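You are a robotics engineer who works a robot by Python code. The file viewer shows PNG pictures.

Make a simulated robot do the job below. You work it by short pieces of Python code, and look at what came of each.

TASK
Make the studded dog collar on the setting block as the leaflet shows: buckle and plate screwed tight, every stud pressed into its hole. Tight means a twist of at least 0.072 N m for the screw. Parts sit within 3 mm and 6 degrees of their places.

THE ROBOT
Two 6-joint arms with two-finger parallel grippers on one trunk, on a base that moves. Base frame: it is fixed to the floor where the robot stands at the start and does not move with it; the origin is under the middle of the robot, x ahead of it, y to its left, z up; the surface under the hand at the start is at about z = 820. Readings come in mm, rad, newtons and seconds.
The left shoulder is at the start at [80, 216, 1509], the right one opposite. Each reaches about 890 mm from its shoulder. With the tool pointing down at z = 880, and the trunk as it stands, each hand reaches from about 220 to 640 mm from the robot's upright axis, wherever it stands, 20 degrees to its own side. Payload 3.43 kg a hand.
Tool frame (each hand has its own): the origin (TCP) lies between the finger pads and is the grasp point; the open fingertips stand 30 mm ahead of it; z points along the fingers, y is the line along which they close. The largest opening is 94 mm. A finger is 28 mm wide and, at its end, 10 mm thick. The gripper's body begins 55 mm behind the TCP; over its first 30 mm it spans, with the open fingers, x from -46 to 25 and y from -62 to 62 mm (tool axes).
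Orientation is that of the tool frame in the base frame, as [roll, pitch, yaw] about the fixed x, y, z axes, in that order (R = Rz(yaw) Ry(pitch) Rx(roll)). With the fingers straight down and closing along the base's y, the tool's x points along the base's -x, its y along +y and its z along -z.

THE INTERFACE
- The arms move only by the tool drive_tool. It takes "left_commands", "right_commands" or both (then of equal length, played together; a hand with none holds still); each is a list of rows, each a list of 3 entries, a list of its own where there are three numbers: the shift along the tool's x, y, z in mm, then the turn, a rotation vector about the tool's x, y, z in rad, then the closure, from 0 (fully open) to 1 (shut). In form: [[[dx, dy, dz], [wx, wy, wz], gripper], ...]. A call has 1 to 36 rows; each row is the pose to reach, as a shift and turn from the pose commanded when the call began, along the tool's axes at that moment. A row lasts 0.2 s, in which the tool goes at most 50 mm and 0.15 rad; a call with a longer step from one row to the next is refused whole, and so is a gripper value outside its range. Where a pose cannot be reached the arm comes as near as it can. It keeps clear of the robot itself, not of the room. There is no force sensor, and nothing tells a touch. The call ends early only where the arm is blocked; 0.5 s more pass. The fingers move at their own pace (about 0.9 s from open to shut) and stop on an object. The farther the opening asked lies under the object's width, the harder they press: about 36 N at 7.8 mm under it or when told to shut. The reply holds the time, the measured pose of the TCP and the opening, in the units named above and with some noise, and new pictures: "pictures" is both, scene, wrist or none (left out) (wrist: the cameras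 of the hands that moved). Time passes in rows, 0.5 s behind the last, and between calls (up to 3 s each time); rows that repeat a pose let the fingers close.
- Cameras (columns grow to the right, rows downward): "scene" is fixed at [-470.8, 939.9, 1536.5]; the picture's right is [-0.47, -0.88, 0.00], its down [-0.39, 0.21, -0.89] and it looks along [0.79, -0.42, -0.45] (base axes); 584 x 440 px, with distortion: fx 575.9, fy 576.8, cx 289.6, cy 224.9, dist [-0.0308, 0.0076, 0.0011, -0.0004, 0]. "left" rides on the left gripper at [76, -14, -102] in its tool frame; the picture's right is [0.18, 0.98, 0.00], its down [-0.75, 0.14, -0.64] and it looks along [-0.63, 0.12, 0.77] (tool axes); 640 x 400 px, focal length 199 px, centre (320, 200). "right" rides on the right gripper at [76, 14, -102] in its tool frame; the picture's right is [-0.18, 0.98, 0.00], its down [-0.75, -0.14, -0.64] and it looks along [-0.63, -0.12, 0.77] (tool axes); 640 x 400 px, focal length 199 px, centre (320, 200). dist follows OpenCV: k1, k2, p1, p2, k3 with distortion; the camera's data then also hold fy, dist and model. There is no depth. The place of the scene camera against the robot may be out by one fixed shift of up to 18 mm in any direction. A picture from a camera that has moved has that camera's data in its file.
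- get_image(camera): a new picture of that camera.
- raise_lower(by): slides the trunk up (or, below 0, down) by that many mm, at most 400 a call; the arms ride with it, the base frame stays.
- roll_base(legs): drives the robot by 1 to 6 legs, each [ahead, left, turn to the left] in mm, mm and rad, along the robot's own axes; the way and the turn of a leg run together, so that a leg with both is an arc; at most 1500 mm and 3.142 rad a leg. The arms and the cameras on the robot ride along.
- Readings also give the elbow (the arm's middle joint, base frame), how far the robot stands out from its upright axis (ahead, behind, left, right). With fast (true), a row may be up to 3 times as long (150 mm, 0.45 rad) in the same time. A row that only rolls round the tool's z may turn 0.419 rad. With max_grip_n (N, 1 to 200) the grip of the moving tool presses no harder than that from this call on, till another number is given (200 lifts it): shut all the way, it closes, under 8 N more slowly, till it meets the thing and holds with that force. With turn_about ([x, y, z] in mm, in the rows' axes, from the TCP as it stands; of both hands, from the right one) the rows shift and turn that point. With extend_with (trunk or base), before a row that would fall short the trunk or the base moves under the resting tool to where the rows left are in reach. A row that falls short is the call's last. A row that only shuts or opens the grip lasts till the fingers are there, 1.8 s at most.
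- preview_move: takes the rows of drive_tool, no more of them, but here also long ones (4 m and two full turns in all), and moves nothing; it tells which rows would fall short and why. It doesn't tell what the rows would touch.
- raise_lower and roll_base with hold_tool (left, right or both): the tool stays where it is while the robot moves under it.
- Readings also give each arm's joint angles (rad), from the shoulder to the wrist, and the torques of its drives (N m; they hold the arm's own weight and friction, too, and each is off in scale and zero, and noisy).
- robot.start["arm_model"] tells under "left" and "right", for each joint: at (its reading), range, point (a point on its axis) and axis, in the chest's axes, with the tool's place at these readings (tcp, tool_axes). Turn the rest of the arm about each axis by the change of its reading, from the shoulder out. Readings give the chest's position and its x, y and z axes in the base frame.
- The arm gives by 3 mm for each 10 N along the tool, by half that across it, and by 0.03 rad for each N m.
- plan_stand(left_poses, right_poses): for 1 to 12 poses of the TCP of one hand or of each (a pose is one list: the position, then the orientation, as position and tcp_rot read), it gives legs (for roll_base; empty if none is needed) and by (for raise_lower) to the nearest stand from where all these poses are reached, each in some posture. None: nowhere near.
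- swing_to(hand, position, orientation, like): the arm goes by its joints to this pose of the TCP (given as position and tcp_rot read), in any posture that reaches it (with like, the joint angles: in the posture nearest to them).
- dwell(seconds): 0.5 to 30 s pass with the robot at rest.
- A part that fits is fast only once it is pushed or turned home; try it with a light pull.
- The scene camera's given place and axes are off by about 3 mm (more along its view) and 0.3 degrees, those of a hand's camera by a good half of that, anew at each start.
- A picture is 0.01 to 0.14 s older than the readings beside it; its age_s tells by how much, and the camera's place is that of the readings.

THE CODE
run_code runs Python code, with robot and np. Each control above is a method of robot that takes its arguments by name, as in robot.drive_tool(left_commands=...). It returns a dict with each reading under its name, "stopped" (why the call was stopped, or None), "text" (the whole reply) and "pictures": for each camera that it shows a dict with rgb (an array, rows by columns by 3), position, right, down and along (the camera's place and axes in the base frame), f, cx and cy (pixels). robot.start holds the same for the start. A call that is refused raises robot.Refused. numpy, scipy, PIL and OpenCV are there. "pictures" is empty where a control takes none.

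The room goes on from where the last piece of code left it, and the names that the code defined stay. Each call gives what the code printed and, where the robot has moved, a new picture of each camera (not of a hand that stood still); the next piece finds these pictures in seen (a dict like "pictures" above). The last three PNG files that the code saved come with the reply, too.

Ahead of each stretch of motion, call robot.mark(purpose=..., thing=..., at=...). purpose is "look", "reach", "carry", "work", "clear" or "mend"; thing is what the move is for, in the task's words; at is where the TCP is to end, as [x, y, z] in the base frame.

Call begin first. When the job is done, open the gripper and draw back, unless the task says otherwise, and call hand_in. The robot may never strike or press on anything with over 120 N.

Request:
begin()

```text
The code runs in /workdir/runs/start0.
time: 0.0
left_position: [474.2, 401.7, 1041.9]
left_tcp_rot: [3.141, -0.001, -3.141]
left_opening: 94.0
left_joint angles: [0.44, 0.25, 0.0, 1.693, 0.0, -1.943, -0.44]
left_joint torques: [-1.49, 8.56, 0.23, 5.7, -0.05, -0.06, 0.0]
left_elbow: [194.8, 267.8, 1166.2]
right_position: [636.1, -56.8, 1165.5]
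right_tcp_rot: [-3.14, 0.0, 3.141]
right_opening: 94.1
right_joint angles: [-0.278, 0.752, 0.0, 1.258, 0.0, -2.011, 0.278]
right_joint torques: [-0.38, 27.62, 1.86, 7.25, -0.06, 0.11, -0.08]
right_elbow: [343.6, -142.2, 1270.0]
trunk travel left (down, up): [-840.0, 0.0]
robot x, y, heading: [-0.4, 1.1, 0.006]
stands out: [685.0, 332.0, 463.0, 304.0]
chest position: [0.4, 0.4, 1508.1]
chest axes: [[1.0, 0.0, -0.0003], [0.0, 1.0, -0.0001], [0.0003, 0.0001, 1.0]]
at 0 s; pictures: scene, right, left
```

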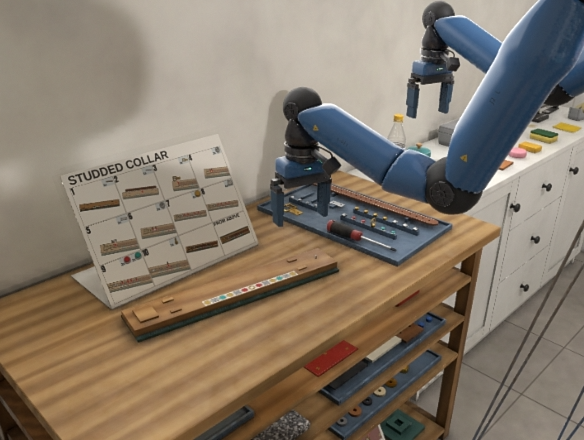

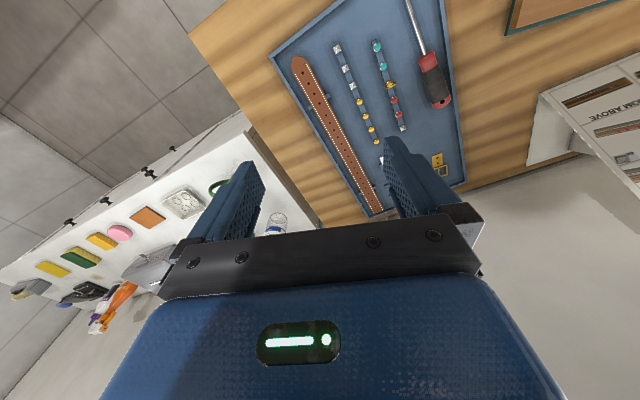

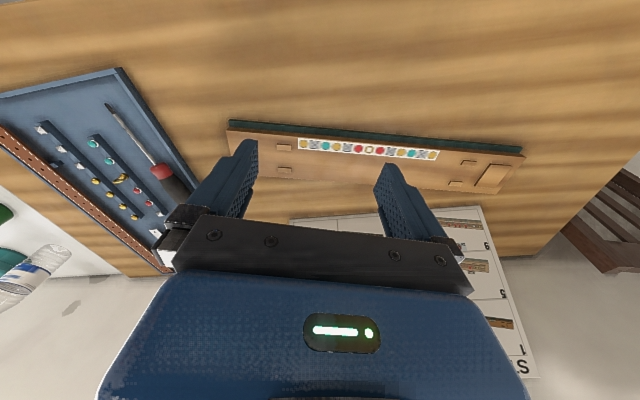

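```python
from PIL import Image
import numpy as np, cv2
print(robot.start.keys())
for k,v in robot.start['pictures'].items():
    print(k,{a:(b if a!='rgb' else b.shape) for a,b in v.items()})
print(robot.start['arm_model'])
def save(img,name,box=None,s=3):
    a=img['rgb'] if isinstance(img,dict) else img
    im=Image.fromarray(np.asarray(a).astype(np.uint8))
    if box: im=im.crop(box)
    im=im.resize((int(im.width*s),int(im.height*s)),Image.BICUBIC)
    im.save(name)
P=robot.start['pictures']
save(P['scene'],'a.png',(50,120,280,320),5)
save(P['scene'],'b.png',(240,160,470,290),5)
save(P['scene'],'c.png',(110,230,350,350),5)
```

```text
dict_keys(['stopped', 'text', 'time', 'left_position', 'left_tcp_rot', 'left_opening', 'left_joint angles', 'left_joint torques', 'left_elbow', 'right_position', 'right_tcp_rot', 'right_opening', 'right_joint angles', 'right_joint torques', 'right_elbow', 'trunk travel left (down, up)', 'robot x, y, heading', 'stands out', 'chest position', 'chest axes', 'pictures', 'arm_model'])
scene {'position': array([-470.8,  939.9, 1536.5]), 'right': array([-0.4668, -0.8844,  0.    ]), 'down': array([-0.3949,  0.2085, -0.8947]), 'along': array([ 0.7913, -0.4177, -0.4466]), 'f': 575.9, 'cx': 289.6, 'cy': 224.9, 'fy': 576.8, 'dist': array([-0.0308,  0.0076,  0.0011, -0.0004,  0.    ]), 'model': 'radial', 'age_s': 0.042, 'rgb': (440, 584, 3)}
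right {'position': array([ 559.2,  -41.9, 1267.7]), 'right': array([ 1.863e-01,  9.825e-01, -4.000e-04]), 'down': array([ 0.7528, -0.1425,  0.6426]), 'along': array([ 0.6313, -0.1199, -0.7662]), 'f': 198.6, 'cx': 320.0, 'cy': 200.0, 'age_s': 0.022, 'rgb': (400, 640, 3)}
left {'position': array([ 397.8,  387.3, 1145.5]), 'right': array([-0.1856,  0.9826,  0.0012]), 'down': array([0.7537, 0.1416, 0.6419]), 'along': array([ 0.6305,  0.1201, -0.7668]), 'f': 198.6, 'cx': 320.0, 'cy': 200.0, 'age_s': 0.036, 'rgb': (400, 640, 3)}
{'left': {'at': [0.44052, 0.24993, 0.0, 1.69297, 0.0, -1.9429, -0.44052], 'range': [[-1.8675, 1.8675], [-1.15192, 2.16421], [0.0, 0.0], [0.03491, 2.56563], [-2.86234, 2.86234], [-2.00713, 2.00713], [-3.00197, 3.00197]], 'point': [[79.6, 215.5, 102.1], [79.6, 215.5, 0.2], [103.9, 227.0, -105.1], [193.2, 269.0, -341.7], [291.0, 315.1, -339.3], [472.9, 400.9, -260.7], [472.9, 400.9, -330.7]], 'axis': [[-0.0003, -0.0001, 1.0], [0.4264, -0.9045, 0.0], [0.0, 0.0, 0.0], [0.4264, -0.9045, 0.0], [-0.8425, -0.3972, -0.3638], [0.4264, -0.9045, 0.0], [-0.0003, -0.0001, 1.0]], 'slides': [False, False, False, False, False, False, False], 'tcp': [473.0, 400.9, -465.7], 'tool_axes': [[-1.0, 0.0, -0.0003], [0.0, 1.0, 0.0001], [0.0003, 0.0001, -1.0]]}, 'right': {'at': [-0.27751, 0.75224, 0.0, 1.25856, 0.0, -2.00992, 0.27751], 'range': [[-1.8675, 1.8675], [-1.15192, 2.16421], [0.0, 0.0], [0.03491, 2.56563], [-2.86234, 2.86234], [-2.00713, 2.00713], [-3.00197, 3.00197]], 'point': [[79.6, -215.8, 102.1], [79.6, -215.7, 0.2], [151.1, -195.4, -79.2], [343.8, -140.5, -239.1], [447.4, -111.0, -229.2], [635.3, -57.5, -137.2], [635.3, -57.4, -207.2]], 'axis': [[0.0003, 0.0001, -1.0], [0.274, -0.9617, 0.0], [0.0, 0.0, 0.0], [0.274, -0.9617, 0.0], [0.87, 0.2478, 0.4262], [0.2739,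 -0.9617, 0.0], [0.0011, 0.0003, -1.0]], 'slides': [False, False, False, False, False, False, False], 'tcp': [635.5, -57.4, -342.2], 'tool_axes': [[-1.0, 0.0001, -0.0011], [0.0001, 1.0, 0.0003], [0.0011, 0.0003, -1.0]]}}
at 0 s; pictures: a.png, b.png, c.png
```

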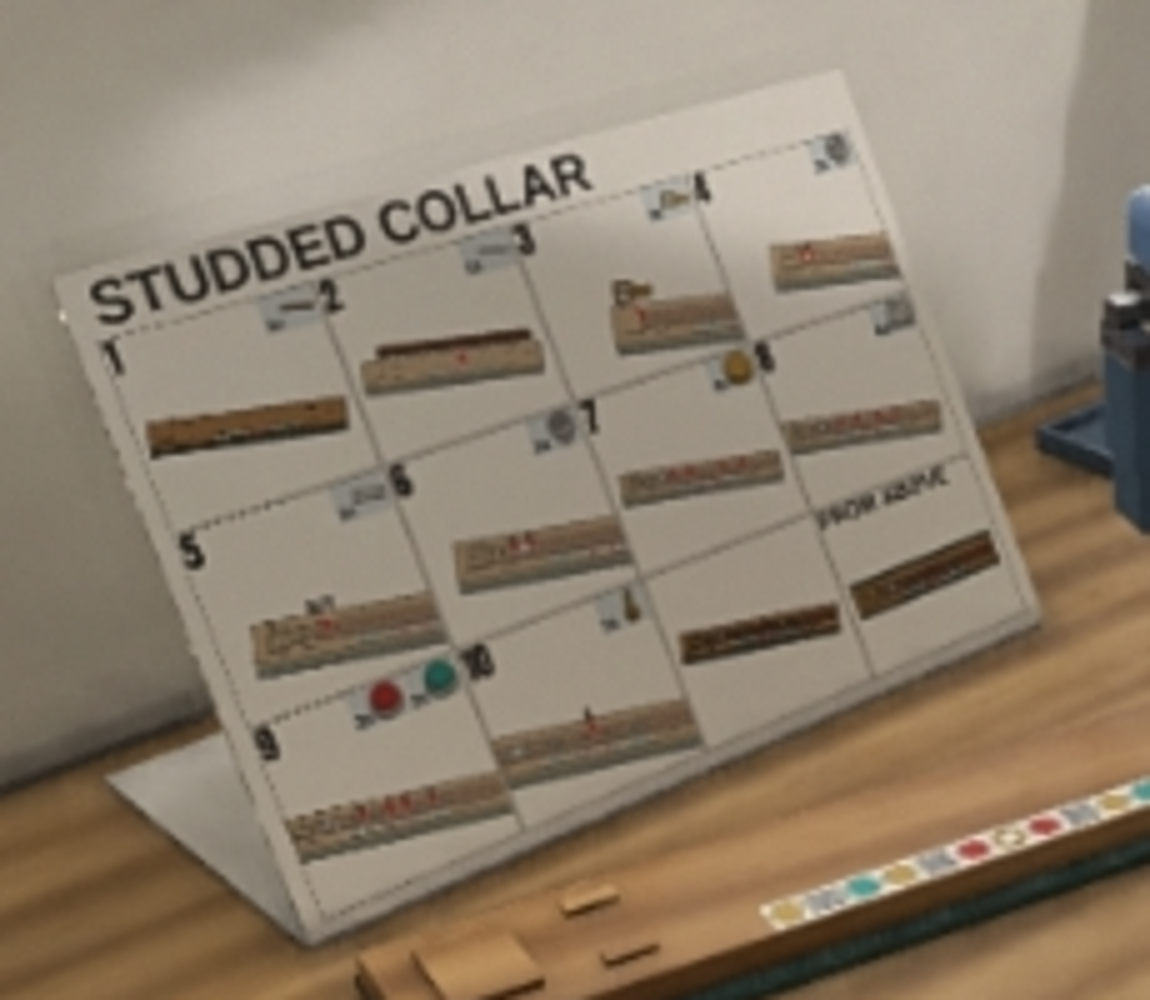

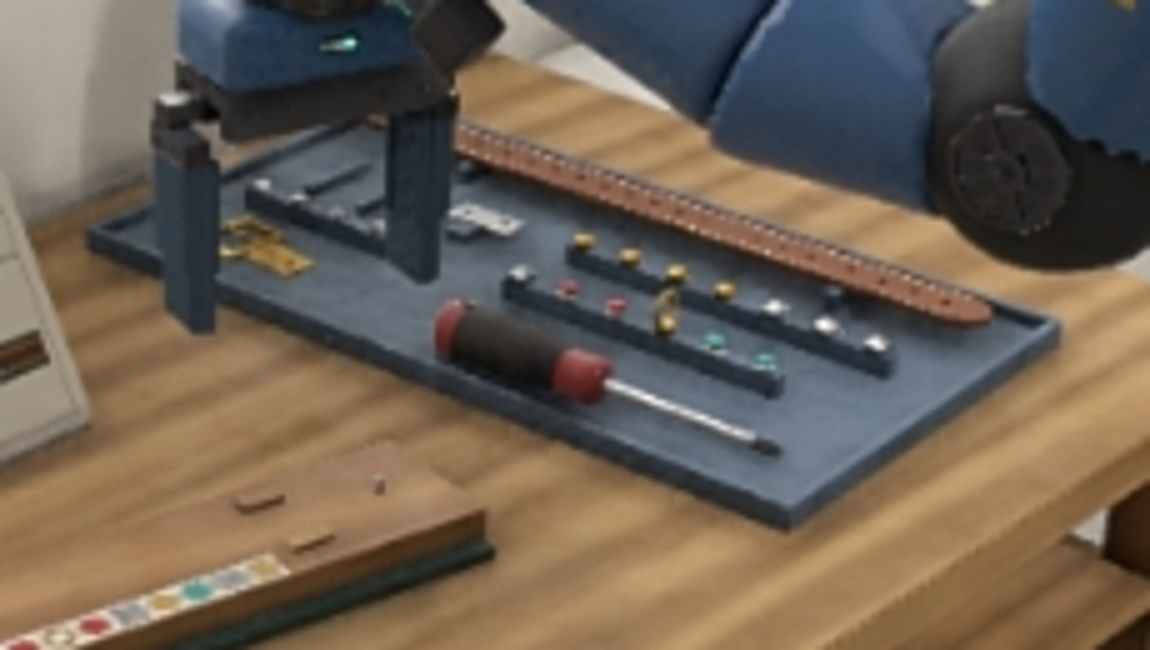

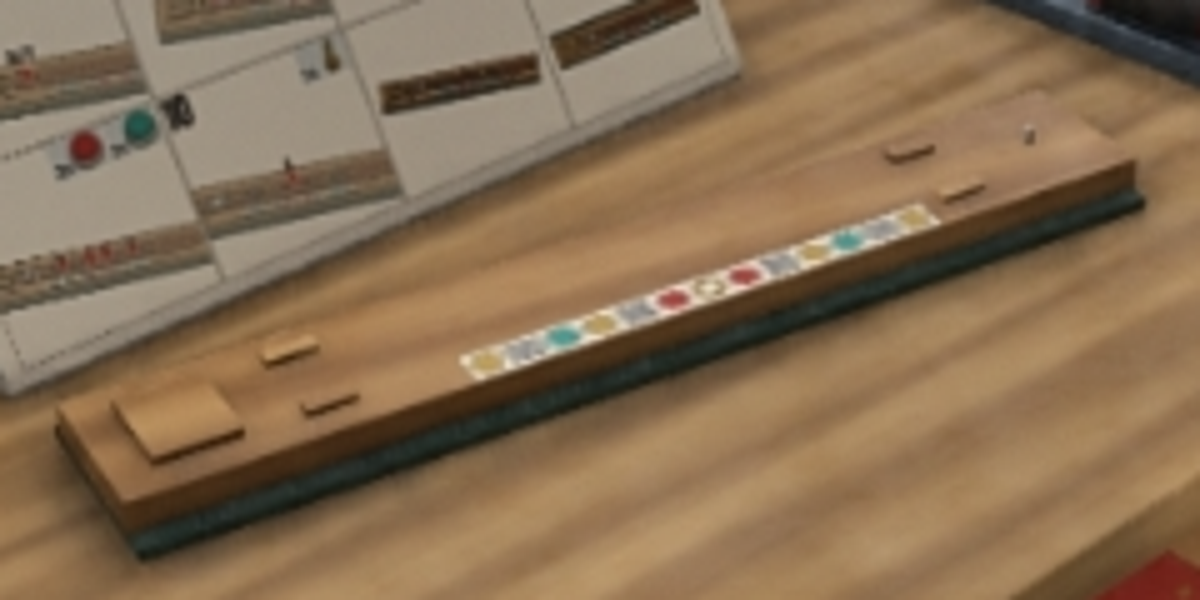

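```python
def avg(cam,n=6):
    L=[robot.get_image(camera=cam) for i in range(n)]
    L=[l['pictures'][cam] for l in L]
    d=dict(L[-1]); d['rgb']=np.mean([l['rgb'].astype(float) for l in L],0)
    for k in ['position','right','down','along']:
        d[k]=np.mean([l[k] for l in L],0)
    return d
S0=avg('scene',8); L0=avg('left'); R0=avg('right')
save(L0,'a.png',(210,100,540,220),4.5)
save(R0,'b.png',(260,0,480,230),5)
save(L0,'c.png',(0,50,220,290),5)
```

```text
at 0 s; pictures: a.png, b.png, c.png
```

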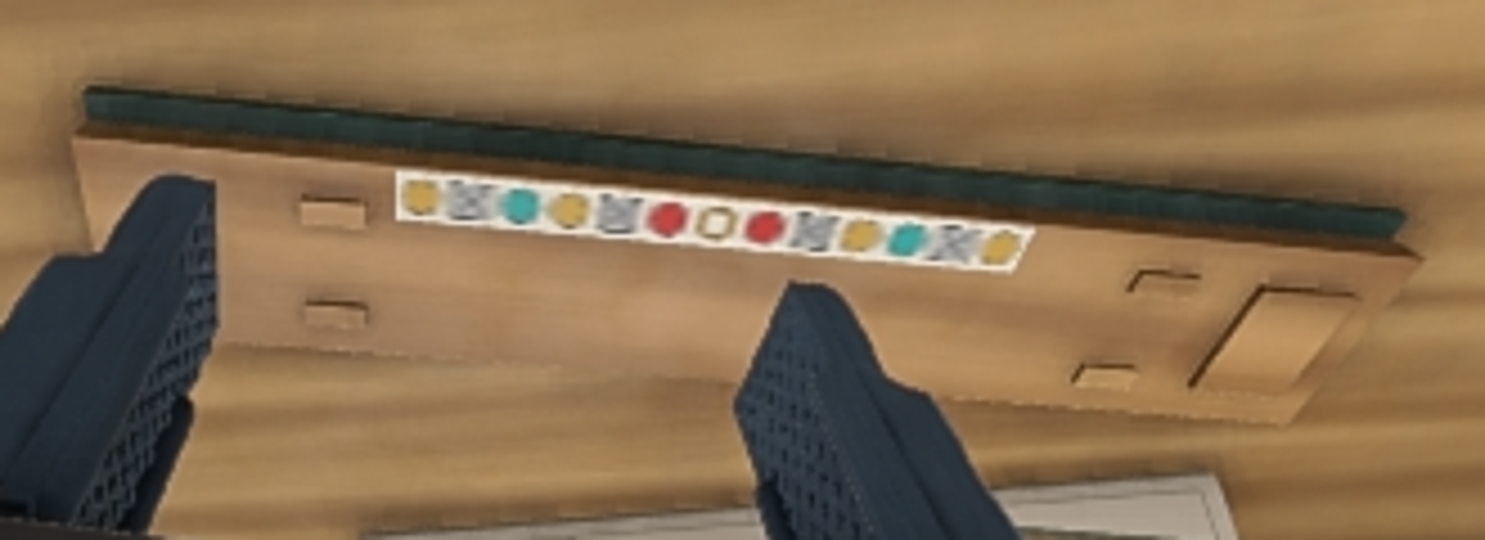

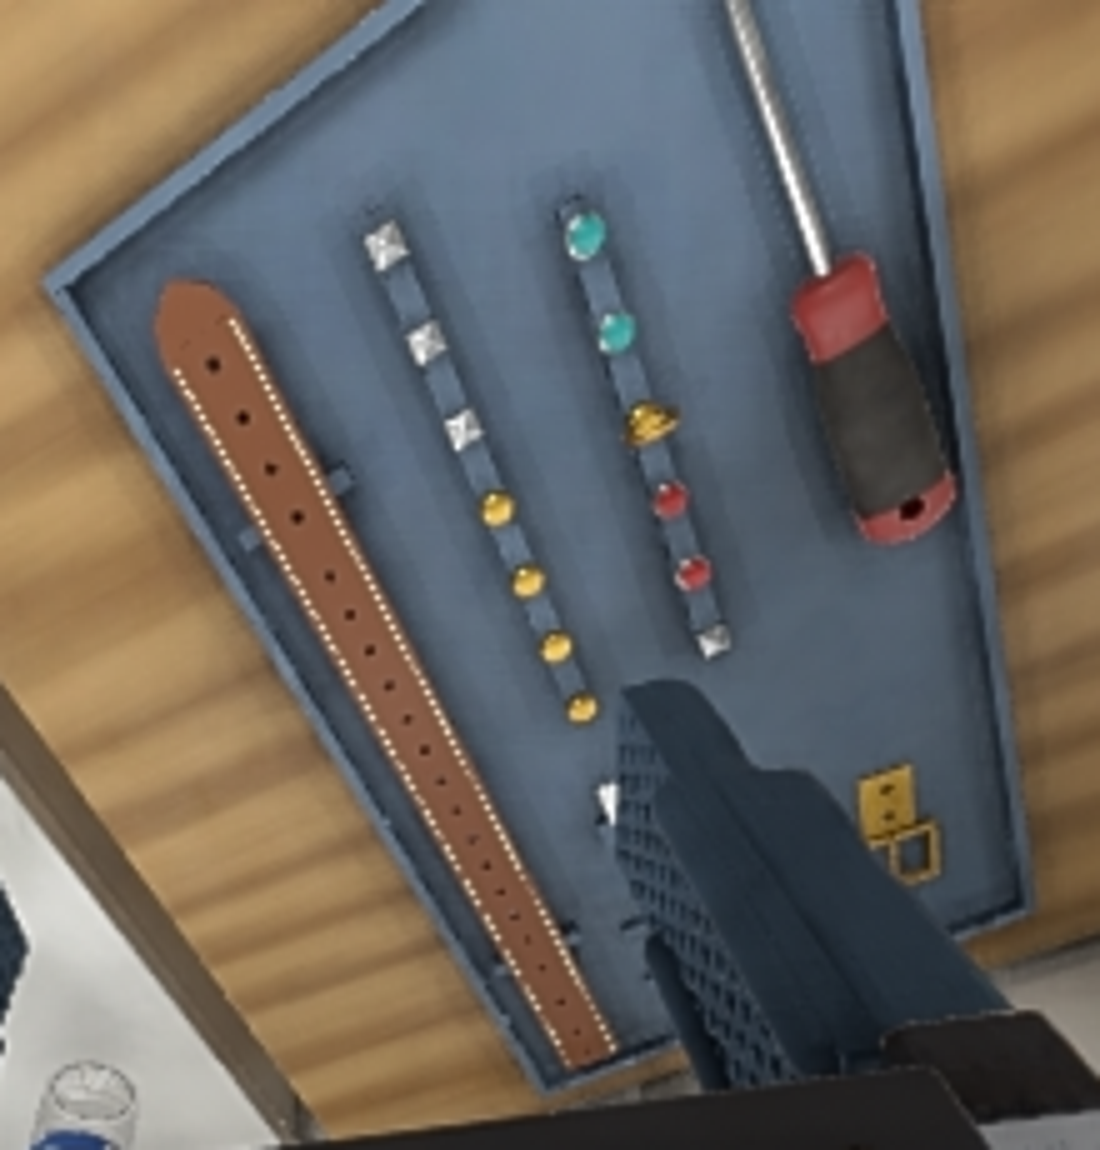

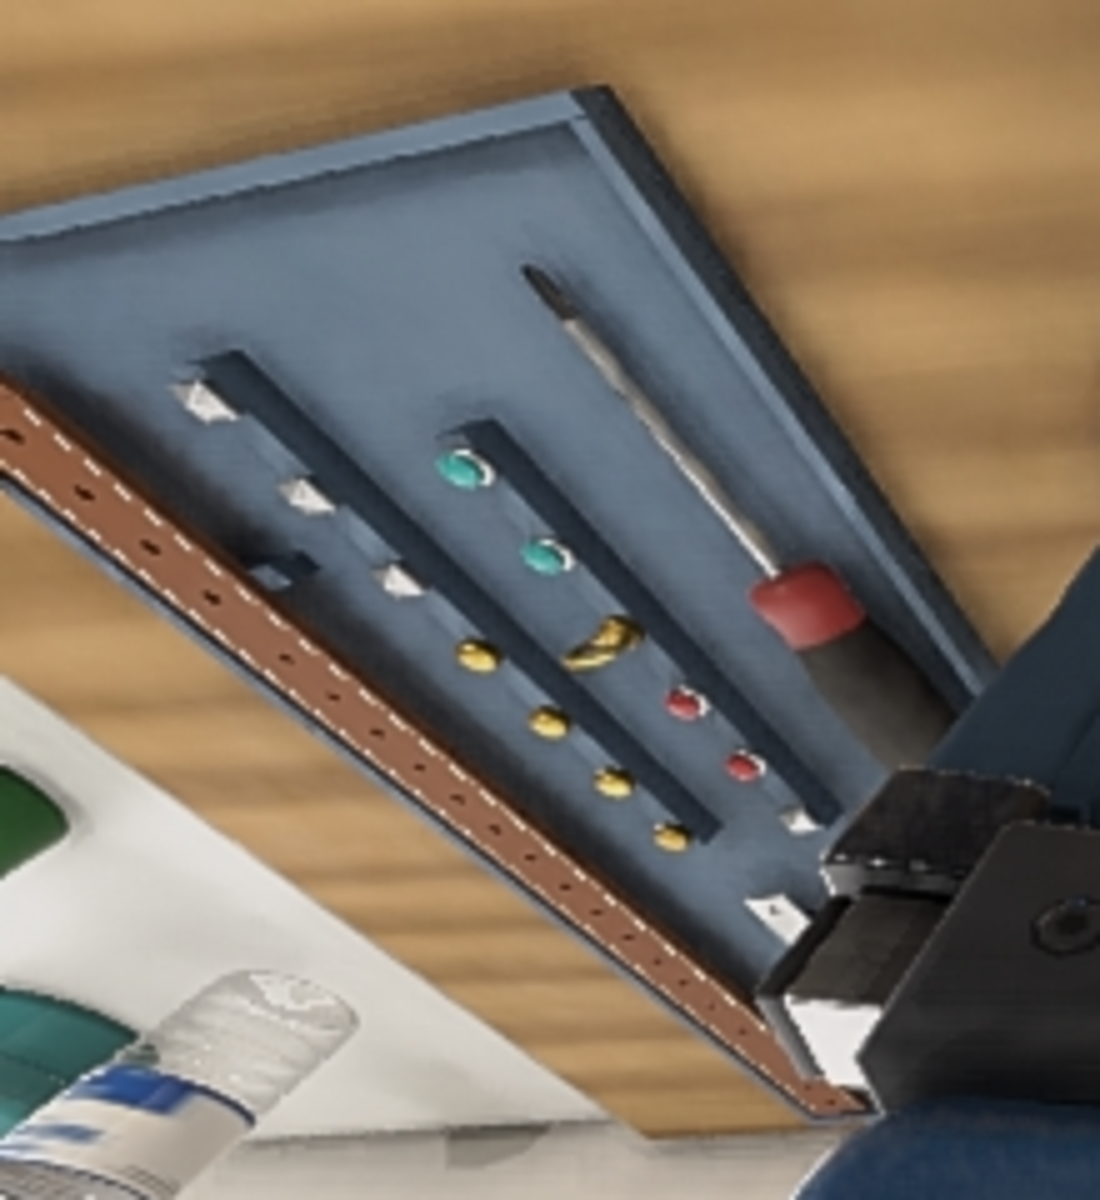

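```python
from scipy.spatial.transform import Rotation as Rot
def ray(c,u,v):
    fy=c.get('fy',c['f'])
    if 'dist' in c and c['dist'] is not None:
        K=np.array([[c['f'],0,c['cx']],[0,fy,c['cy']],[0,0,1.]])
        x,y=cv2.undistortPoints(np.array([[[u,v]]],float),K,np.array(c['dist'],float))[0,0]
    else:
        x=(u-c['cx'])/c['f']; y=(v-c['cy'])/fy
    d=np.array(c['along'])+x*np.array(c['right'])+y*np.array(c['down'])
    return np.array(c['position'],float), d/np.linalg.norm(d)
def onz(c,u,v,z):
    o,d=ray(c,u,v); return o+d*(z-o[2])/d[2]
def proj(c,p):
    p=np.asarray(p,float); q=p-np.array(c['position'])
    z=q@np.array(c['along']); x=q@np.array(c['right'])/z; y=q@np.array(c['down'])/z
    fy=c.get('fy',c['f'])
    if 'dist' in c and c['dist'] is not None:
        k1,k2,p1,p2,k3=c['dist']; r2=x*x+y*y; m=1+k1*r2+k2*r2*r2+k3*r2**3
        x,y=x*m+2*p1*x*y+p2*(r2+2*x*x), y*m+p1*(r2+2*y*y)+2*p2*x*y
    return np.stack([c['cx']+c['f']*x, c['cy']+fy*y],-1)
def tri(obs):
    A=np.zeros((3,3));b=np.zeros(3);rs=[]
    for c,u,v in obs:
        o,d=ray(c,u,v); M=np.eye(3)-np.outer(d,d); A+=M;b+=M@o; rs.append((o,M))
    p=np.linalg.solve(A,b)
    return p,[round(float(np.linalg.norm(M@(p-o))),2) for o,M in rs]
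def ortho(c,x0,x1,y0,y1,z,s=3):
    # picture: up=+x, left=+y
    xs=np.arange(x1,x0,-1/s); ys=np.arange(y1,y0,-1/s)
    X,Y=np.meshgrid(xs,ys,indexing='ij')
    uv=proj(c,np.stack([X,Y,np.full_like(X,z)],-1))
    return cv2.remap(np.asarray(c['rgb']).astype(np.float32),uv[...,0].astype(np.float32),uv[...,1].astype(np.float32),cv2.INTER_CUBIC).clip(0,255)
def grid(a,x1,y1,s,step=50):
    a=np.ascontiguousarray(a.astype(np.uint8))
    for x in np.arange(np.floor(x1/step)*step,x1-a.shape[0]/s,-step):
        r=int(round((x1-x)*s)); cv2.line(a,(0,r),(12,r),(255,255,0),1); cv2.putText(a,str(int(x)),(14,r+4),0,0.45,(255,255,0),1)
    for y in np.arange(np.floor(y1/step)*step,y1-a.shape[1]/s,-step):
        r=int(round((y1-y)*s)); cv2.line(a,(r,0),(r,12),(255,255,0),1); cv2.putText(a,str(int(y)),(r-12,26),0,0.45,(255,255,0),1)
    return a
np.set_printoptions(precision=2,suppress=True,linewidth=160)
save(grid(ortho(S0,250,950,-300,800,835,1.3),950,800,1.3),'a.png',s=1)
save(grid(ortho(R0,250,950,-300,800,835,1.3),950,800,1.3),'b.png',s=1)
save(grid(ortho(L0,250,950,-300,800,835,1.3),950,800,1.3),'c.png',s=1)
```

```text
at 0 s; pictures: a.png, b.png, c.png
```

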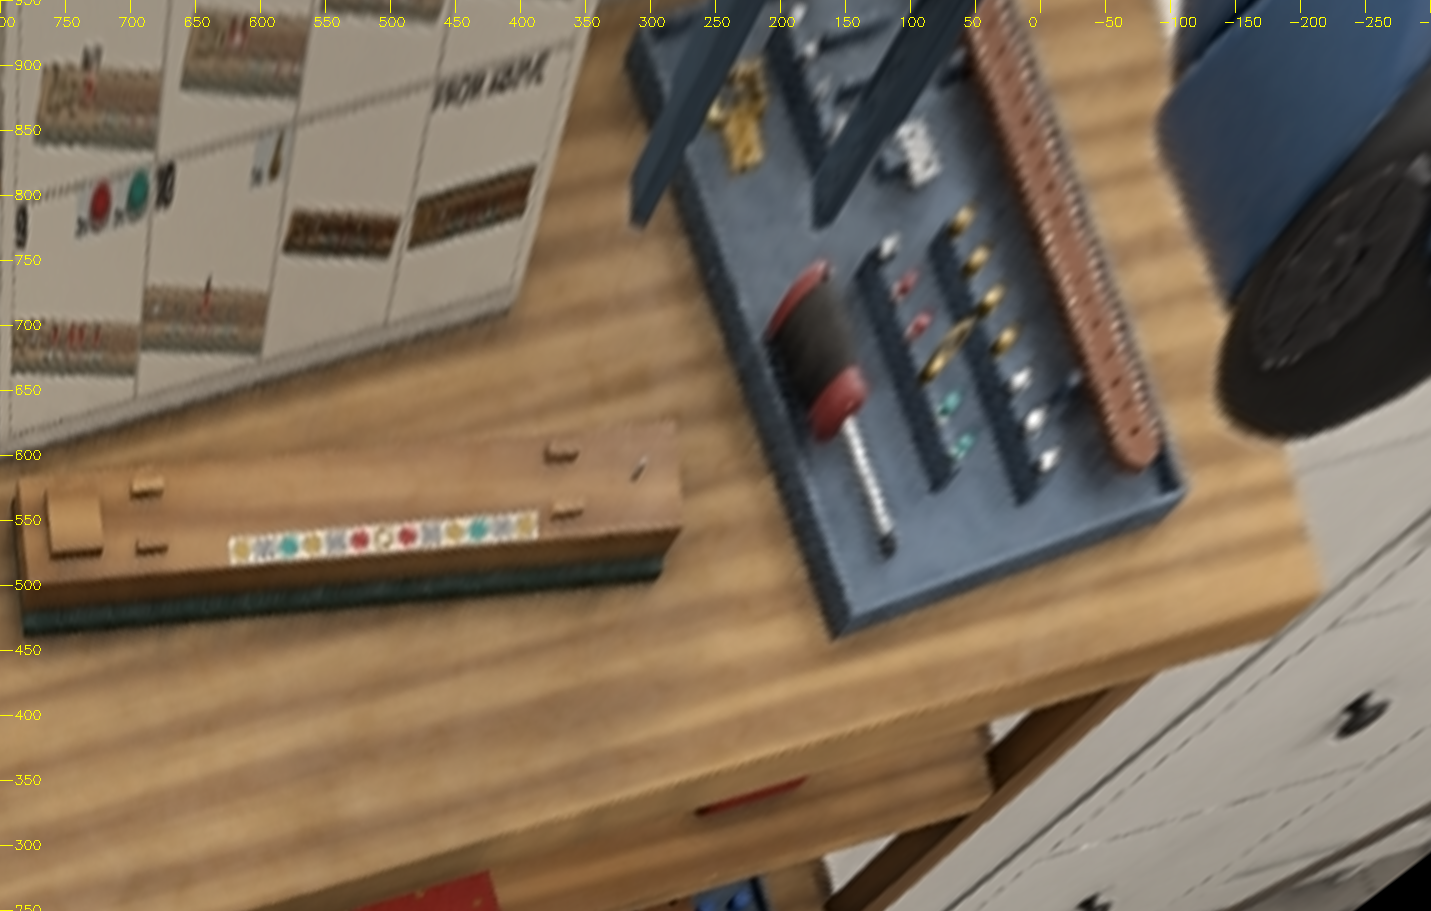

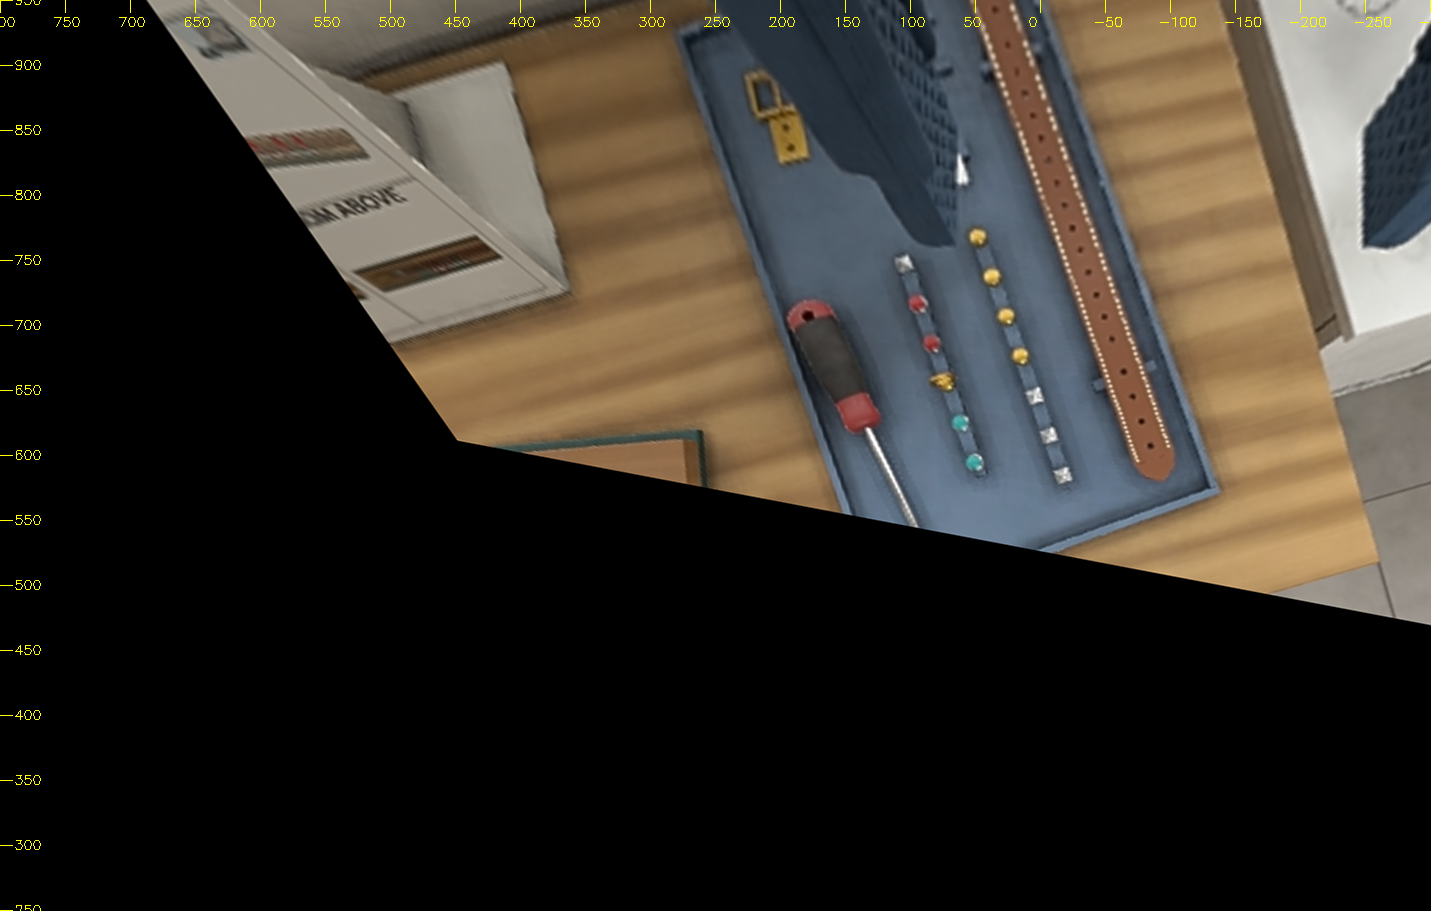

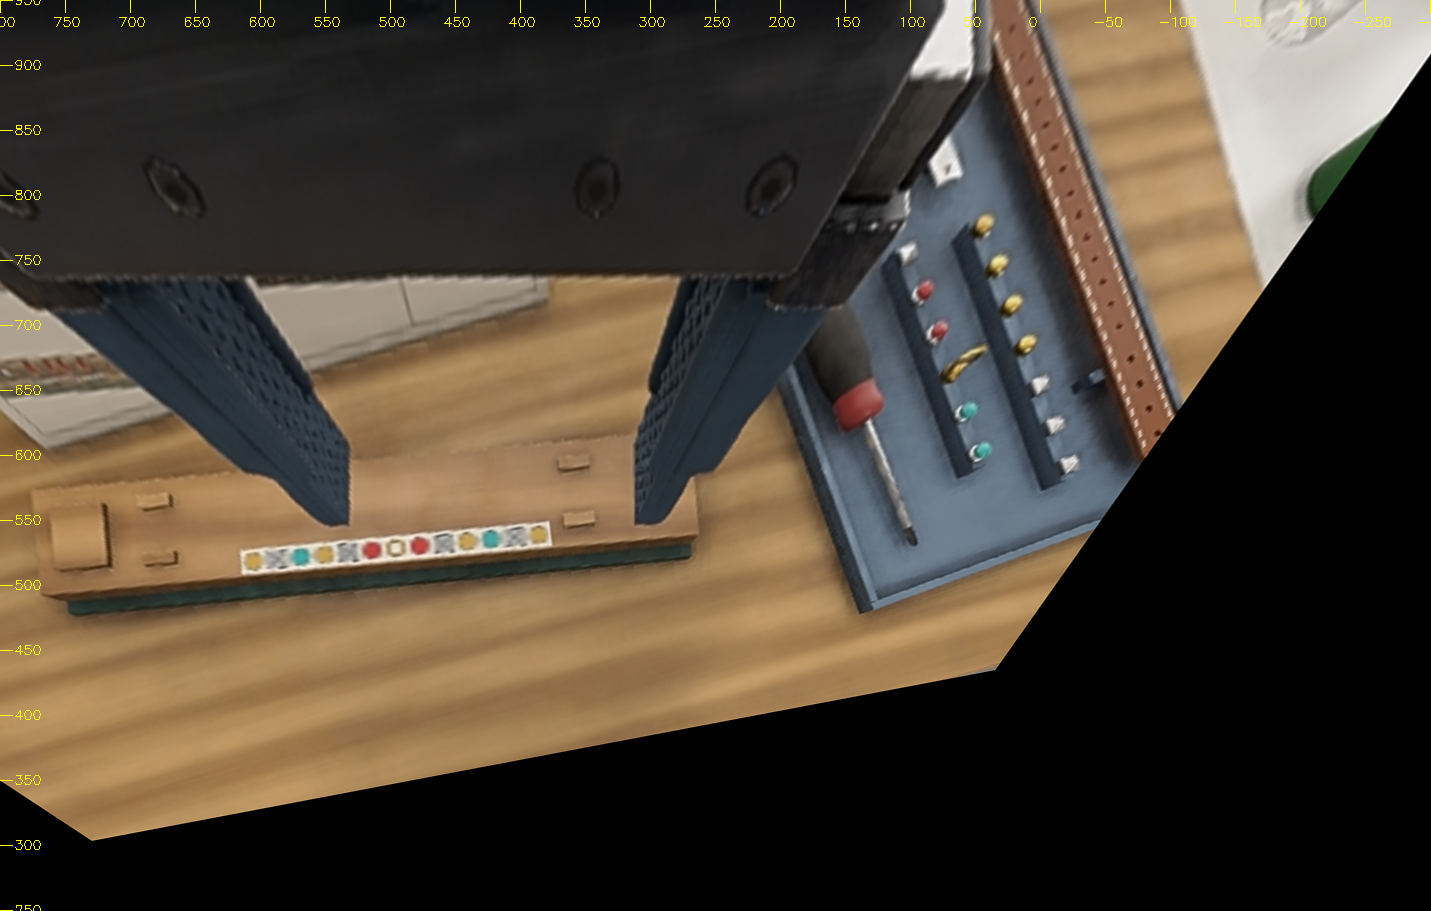

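```python
S1=avg('scene',24)
src=np.float32([[61,175],[218,134],[258,244.5],[111.5,309]])
W,H=1600,1130
Hm=cv2.getPerspectiveTransform(src,np.float32([[0,0],[W,0],[W,H],[0,H]]))
a=cv2.warpPerspective(S1['rgb'].astype(np.float32),Hm,(W,H),flags=cv2.INTER_LANCZOS4)
b=cv2.GaussianBlur(a,(0,0),7); a=(a+1.0*(a-b))*1.3
save(a.clip(0,255),'a.png',s=1)
for u,v in [(258,244.5),(111.5,309)]: print(onz(S1,u,v,822))
print(tri([(S1,258,244.5),(R0,538.5,93.5)]))
print(tri([(S1,111.5,309),(L0,480.5,205.5)]))
```

```text
[732.76 397.52 822.  ]
[616.28 800.09 822.  ]
(array([741.36, 389.77, 811.48]), [5.35, 5.35])
(array([623.2 , 797.99, 814.02]), [3.03, 3.03])
at 0 s; pictures: a.png
```

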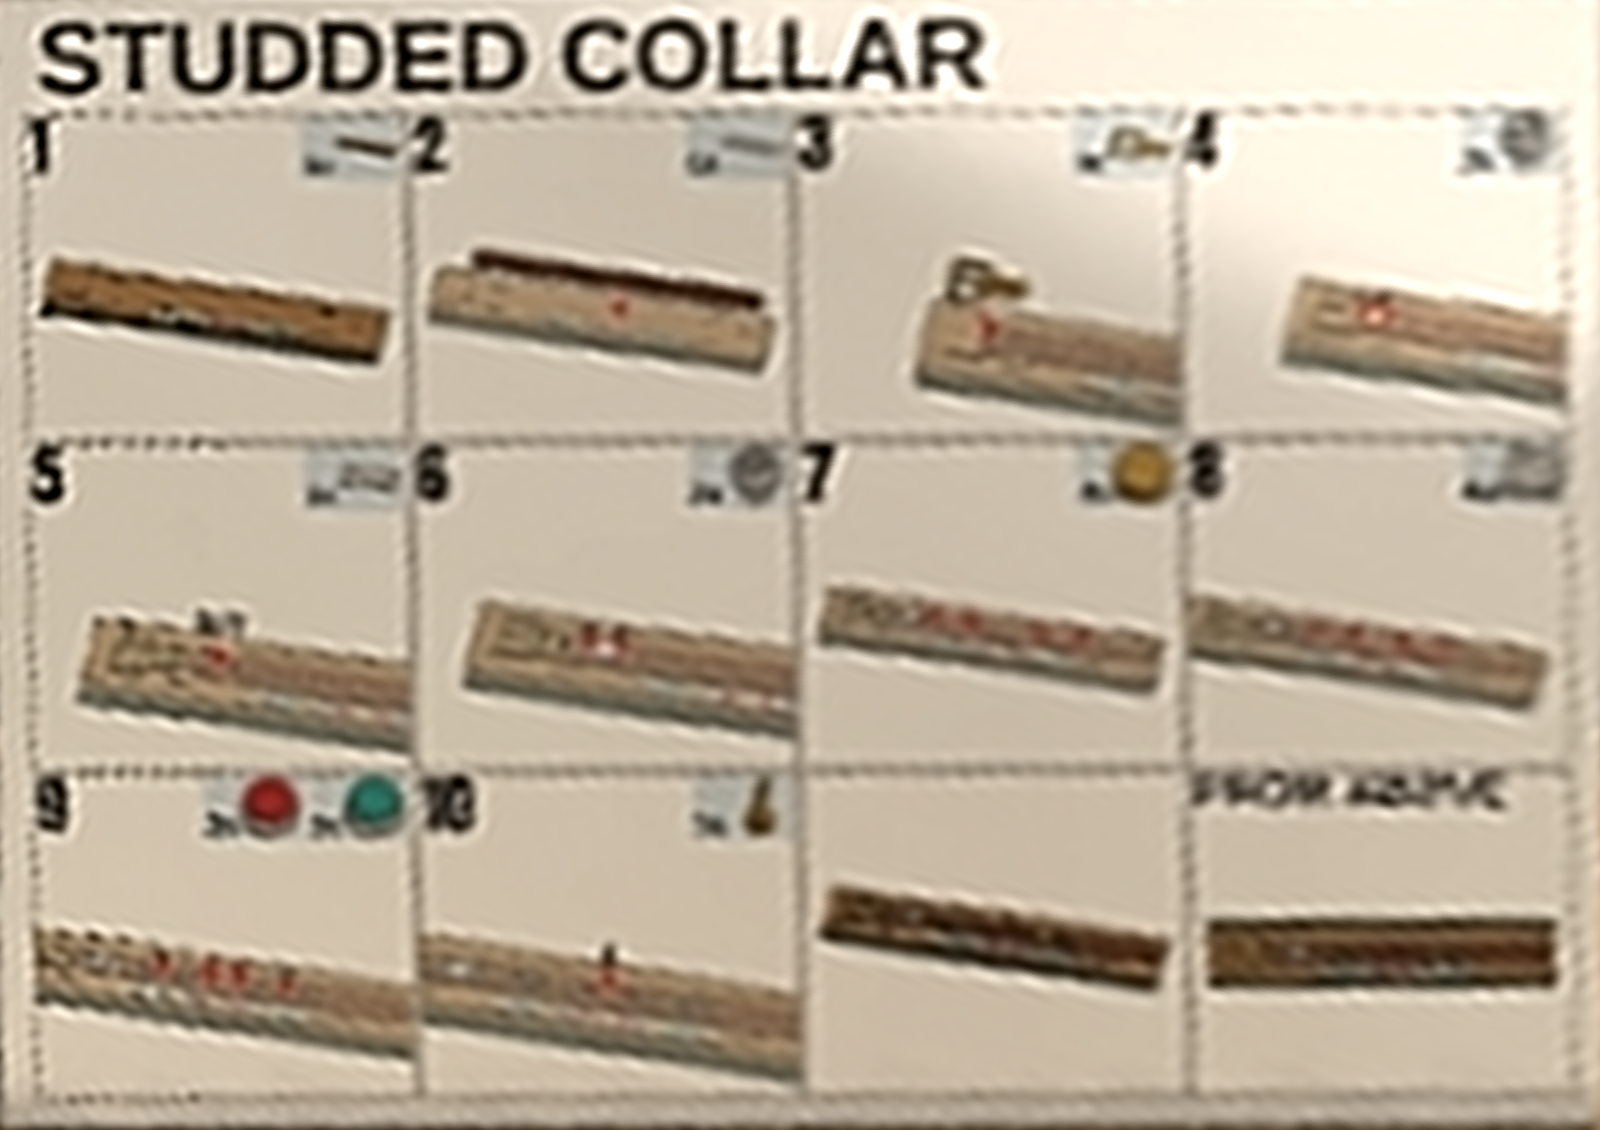

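```python
save(S1,'a.png',(300,180,584,440),4)
for u,v in [(501,229),(400,287),(300,347),(200,408)]: print(onz(S1,u,v,820))
for u,v in [(188,33),(200,20),(215,8),(240,108)]: print('R',onz(R0,u,v,820))
for poses in [[[900,150,870,np.pi,0,np.pi+0.3]],[[900,150,870,np.pi,0,np.pi+0.3],[545,720,880,np.pi,0,np.pi+1.6],[785,-25,870,np.pi,0,np.pi+0.3]],[[1000,150,870,np.pi,0,np.pi+0.3]],[[1200,250,870,np.pi,0,np.pi+0.3]]]:
    for h in ['right','left']:
        try:
            r=robot.plan_stand(**{h+'_poses':poses}); print(h,r['text'])
        except Exception as e: print(e)
```

```text
[ 504.49 -234.63  820.  ]
[398.91 194.35 820.  ]
[316.75 501.15 820.  ]
[252.68 730.83 820.  ]
R [ 516.17 -265.73  820.  ]
R [ 504.89 -235.94  820.  ]
R [ 496.27 -203.78  820.  ]
R [ 646.54 -231.15  820.  ]
right legs: [[150.0, 150.0, 0.0], [0.0, 0.0, 0.524]]
by: -300.0
left legs: [[225.0, -75.0, 0.0]]
by: -300.0
right legs: [[75.0, 225.0, 0.0], [0.0, 0.0, 1.047]]
by: -200.0
left legs: None
by: None
right legs: None
by: None
left legs: None
by: None
right legs: None
by: None
left legs: None
by: None
at 0 s; pictures: scene, a.png
```

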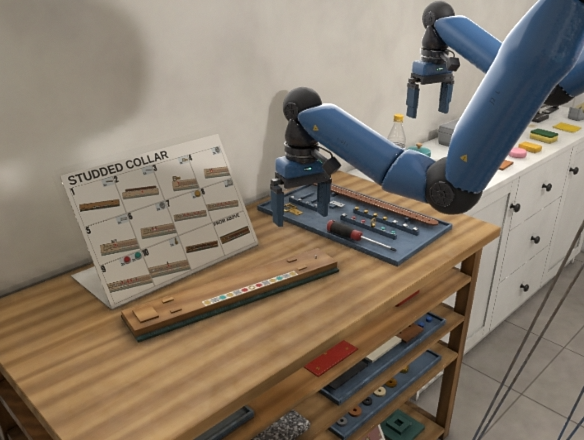

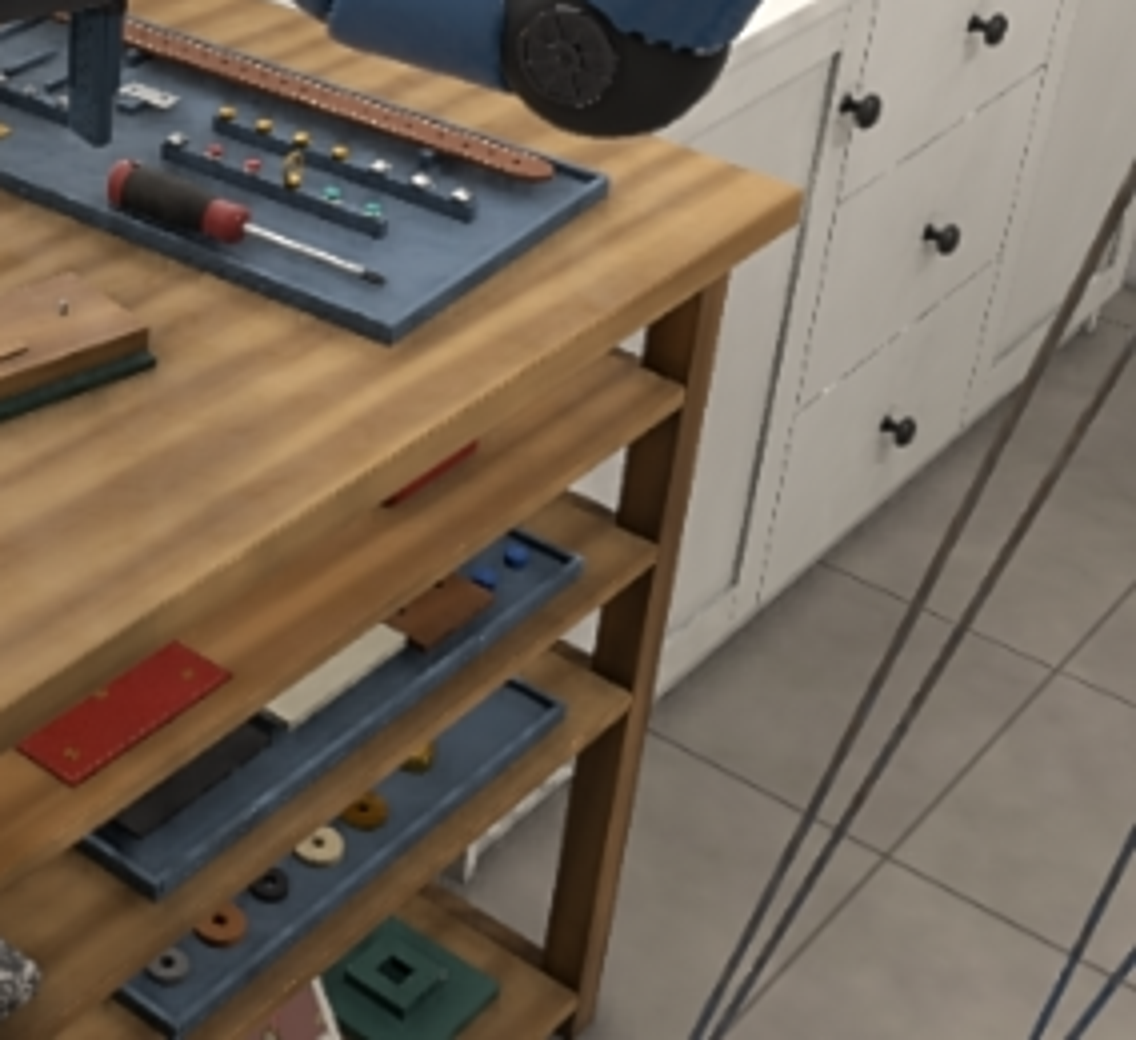

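```python
from scipy.optimize import least_squares
AM=robot.start['arm_model']
def fk(hand,q):
    m=AM[hand]; R=np.eye(3); t=np.zeros(3); pts=[]
    for i in range(7):
        ax=np.array(m['axis'][i]); p=np.array(m['point'][i])
        pts.append(R@p+t)
        if np.linalg.norm(ax)<.5: continue
        Ri=Rot.from_rotvec(ax/np.linalg.norm(ax)*(q[i]-m['at'][i])).as_matrix()
        t=R@(p-Ri@p)+t; R=R@Ri
    return R@np.array(m['tcp'])+t, R@np.array(m['tool_axes']).T, np.array(pts)
def Rz(a): return Rot.from_rotvec([0,0,a]).as_matrix()
def Rx(a): return Rot.from_rotvec([a,0,0]).as_matrix()
def Ry(a): return Rot.from_rotvec([0,a,0]).as_matrix()
def down(yaw,tilt=0):  # yaw 0: closing along base y, camera on the robot's side; tilt>0: fingers point away from the camera side
    return Rz(yaw)@Ry(-tilt)@np.diag([-1.,1,-1])
IDX=[0,1,3,4,5,6]
def ik(hand,p,R,stand,q0=None):
    # stand=(x,y,heading,chest z)
    B=Rz(stand[2]); pl=B.T@(np.array(p,float)-np.array([stand[0],stand[1],stand[3]])); Rl=B.T@R
    m=AM[hand]; rg=np.array(m['range'])[IDX]
    q0=np.array(m['at'] if q0 is None else q0,float)
    def f(x):
        q=np.zeros(7); q[IDX]=x; a,b,_=fk(hand,q)
        return np.r_[a-pl,200*Rot.from_matrix(b@Rl.T).as_rotvec()]
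    s=least_squares(f,np.clip(q0[IDX],rg[:,0]+1e-3,rg[:,1]-1e-3),bounds=(rg[:,0],rg[:,1]),xtol=1e-6,ftol=1e-6)
    q=np.zeros(7); q[IDX]=s.x
    el=B@fk(hand,q)[2][3]+np.array([stand[0],stand[1],stand[3]])
    return q,float(np.linalg.norm(s.fun)),el
def rpy(R): return list(Rot.from_matrix(R).as_euler('xyz'))
for p in [(-1200,0,1000),(0,1200,1000),(950,150,870),(930,150,870),(850,600,1100),(900,600,1100),(950,600,1100),(1000,-100,1100)]:
    for h in ['right','left']:
        r=robot.plan_stand(**{h+'_poses':[list(p)+rpy(down(0.25))]}); print(p,h,r['text'].replace('\n',' '))
```

```text
(-1200, 0, 1000) right legs: [[-525.0, 75.0, 0.0], [0.0, 0.0, -1.571]] by: 0.0
(-1200, 0, 1000) left legs: [[-525.0, -75.0, 0.0], [0.0, 0.0, 1.571]] by: 0.0
(0, 1200, 1000) right legs: [[-300.0, 975.0, 0.0], [0.0, 0.0, 0.262]] by: 0.0
(0, 1200, 1000) left legs: [[-75.0, 525.0, 0.0]] by: 0.0
(950, 150, 870) right legs: [[150.0, 0.0, 0.0], [0.0, 0.0, 1.047]] by: -300.0
(950, 150, 870) left legs: [[150.0, 0.0, 0.0], [0.0, 0.0, -1.047]] by: -300.0
(930, 150, 870) right legs: [[150.0, 0.0, 0.0], [0.0, 0.0, 1.047]] by: -300.0
(930, 150, 870) left legs: [[150.0, -75.0, 0.0], [0.0, 0.0, -0.524]] by: -300.0
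(850, 600, 1100) right legs: None by: None
(850, 600, 1100) left legs: [[75.0, 225.0, 0.0], [0.0, 0.0, -0.524]] by: -100.0
(900, 600, 1100) right legs: None by: None
(900, 600, 1100) left legs: None by: None
(950, 600, 1100) right legs: None by: None
(950, 600, 1100) left legs: None by: None
(1000, -100, 1100) right legs: [[225.0, -75.0, 0.0], [0.0, 0.0, 0.524]] by: -100.0
(1000, -100, 1100) left legs: [[450.0, -600.0, 0.0], [0.0, 0.0, -0.262]] by: 0.0
at 0 s; pictures: scene
```

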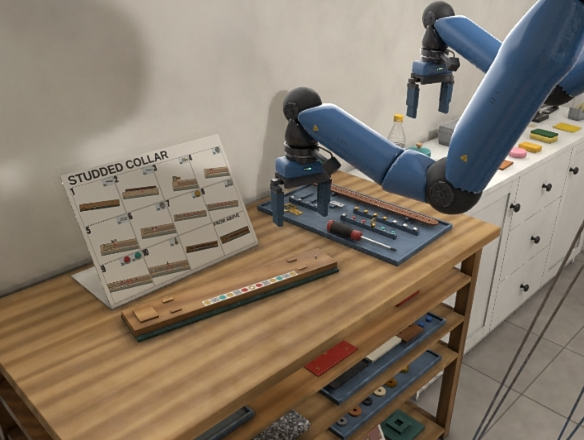

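```python
for u,v in [(292.5,197),(299.5,199.5),(308,203),(315,205.5)]: print(onz(S1,u,v,845))
print(tri([(S1,415,228.5),(R0,337,49)]), tri([(S1,356.5,208),(R0,376.4,141.8)]))
print(tri([(L0,40.5,130),(R0,337,49)]), tri([(L0,134.3,217.3),(R0,376.4,141.8)]))
r=np.radians
PR={'strap':((785,-25,872),18),'strap+':((785,-25,930),18),'buckle':((850,195,855),15),'screwfar':((930,165,872),18),'screwfar+':((930,165,920),18),'plate':((830,75,865),18),
'stud':((590,-20,872),18),'stud+':((590,-20,915),18),'drv':((650,150,860),22),'b_buckle':((547,695,885),95),'b_buckle+':((547,695,935),95),'b_mid':((565,505,885),95),'b_r':((575,385,885),95),'b_r+':((575,385,925),95)}
PL={'s1':((548,690,1030),0),'s1+':((548,690,1060),0),'s4':((553,625,1030),0),'s4+':((553,625,1060),0)}
for st in [(95,239,0.778),(110,290,0.6)]:
  for z in [1280,1310,1340,1380]:
    out=[]
    for h,PP in [('right',PR),('left',PL)]:
      for k,(p,yaw) in PP.items():
        q,e,el=ik(h,p,down(r(yaw)),st+(z,))
        if e>0.5: out.append((k,round(e)))
    print(st,z,out)
```

```text
[914.65 198.8  845.  ]
[888.91 189.13 845.  ]
[855.45 179.25 845.  ]
[830.84 169.98 845.  ]
(array([590.37, -11.33, 834.05]), [7.6, 7.6]) (array([777.57,  54.72, 830.09]), [6.6, 6.6])
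(array([587.22, -16.15, 840.35]), [2.72, 2.72]) (array([769.2 ,  49.29, 839.29]), [1.96, 1.96])
(95, 239, 0.778) 1280 [('strap+', 31), ('stud', 33), ('stud+', 56), ('drv', 25), ('b_mid', 25), ('b_r', 38), ('b_r+', 59), ('s1', 34), ('s1+', 47), ('s4', 48), ('s4+', 62)]
(95, 239, 0.778) 1310 [('strap+', 14), ('stud', 16), ('stud+', 40), ('drv', 9), ('b_mid', 8), ('b_r', 21), ('b_r+', 43), ('s1', 19), ('s1+', 34), ('s4', 33), ('s4+', 48)]
(95, 239, 0.778) 1340 [('stud+', 23), ('b_r', 5), ('b_r+', 27), ('s1', 4), ('s1+', 19), ('s4', 17), ('s4+', 33)]
(95, 239, 0.778) 1380 [('screwfar', 9), ('stud+', 1), ('b_r+', 5), ('s4+', 12)]
(110, 290, 0.6) 1280 [('strap+', 27), ('stud', 32), ('stud+', 55), ('drv', 25), ('b_mid', 27), ('b_r', 38), ('b_r+', 60), ('s1', 78), ('s1+', 92), ('s4', 83), ('s4+', 97)]
(110, 290, 0.6) 1310 [('strap+', 10), ('stud', 16), ('stud+', 39), ('drv', 8), ('b_mid', 10), ('b_r', 22), ('b_r+', 44), ('s1', 63), ('s1+', 78), ('s4', 68), ('s4+', 83)]
(110, 290, 0.6) 1340 [('screwfar', 1), ('stud+', 23), ('b_r', 5), ('b_r+', 27), ('s1', 47), ('s1+', 63), ('s4', 52), ('s4+', 68)]
(110, 290, 0.6) 1380 [('screwfar', 13), ('stud+', 1), ('b_r+', 5), ('s1', 25), ('s1+', 42), ('s4', 31), ('s4+', 47)]
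at 0 s; pictures: none, as the robot has not moved
```

```python
g=robot.get_image(camera='right'); print(g.keys()); print(g['text'])
robot.mark(purpose='reach',thing='stand in reach of the tray and the setting block',at=[590,642,1040])
res=robot.roll_base(legs=[[96,238,0],[0,0,0.772]])
print(res['text'])
```

```text
dict_keys(['stopped', 'text', 'taken', 'pictures'])
taken
time: 4.1
left_position: [168.6, 851.3, 1042.9]
left_tcp_rot: [3.141, 0.001, -2.393]
left_opening: 94.0
left_joint angles: [0.442, 0.25, 0.0, 1.693, 0.0, -1.943, -0.442]
left_joint torques: [-1.45, 8.74, 0.4, 5.54, -0.14, -0.05, 0.04]
left_elbow: [56.2, 565.6, 1166.9]
right_position: [600.3, 626.3, 1166.4]
right_tcp_rot: [-3.141, 0.001, -2.392]
right_opening: 94.1
right_joint angles: [-0.278, 0.752, 0.0, 1.258, 0.0, -2.011, 0.278]
right_joint torques: [-1.04, 26.98, 1.54, 7.38, 0.01, 0.23, -0.1]
right_elbow: [442.7, 367.0, 1268.2]
trunk travel left (down, up): [-840.0, 0.0]
robot x, y, heading: [97.0, 237.1, 0.755]
stands out: [685.0, 400.0, 463.0, 337.0]
chest position: [96.7, 236.5, 1508.8]
chest axes: [[0.7318, 0.6816, -0.0001], [-0.6816, 0.7318, 0.0005], [0.0004, -0.0002, 1.0]]
at 4 s; pictures: scene, right, left
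```

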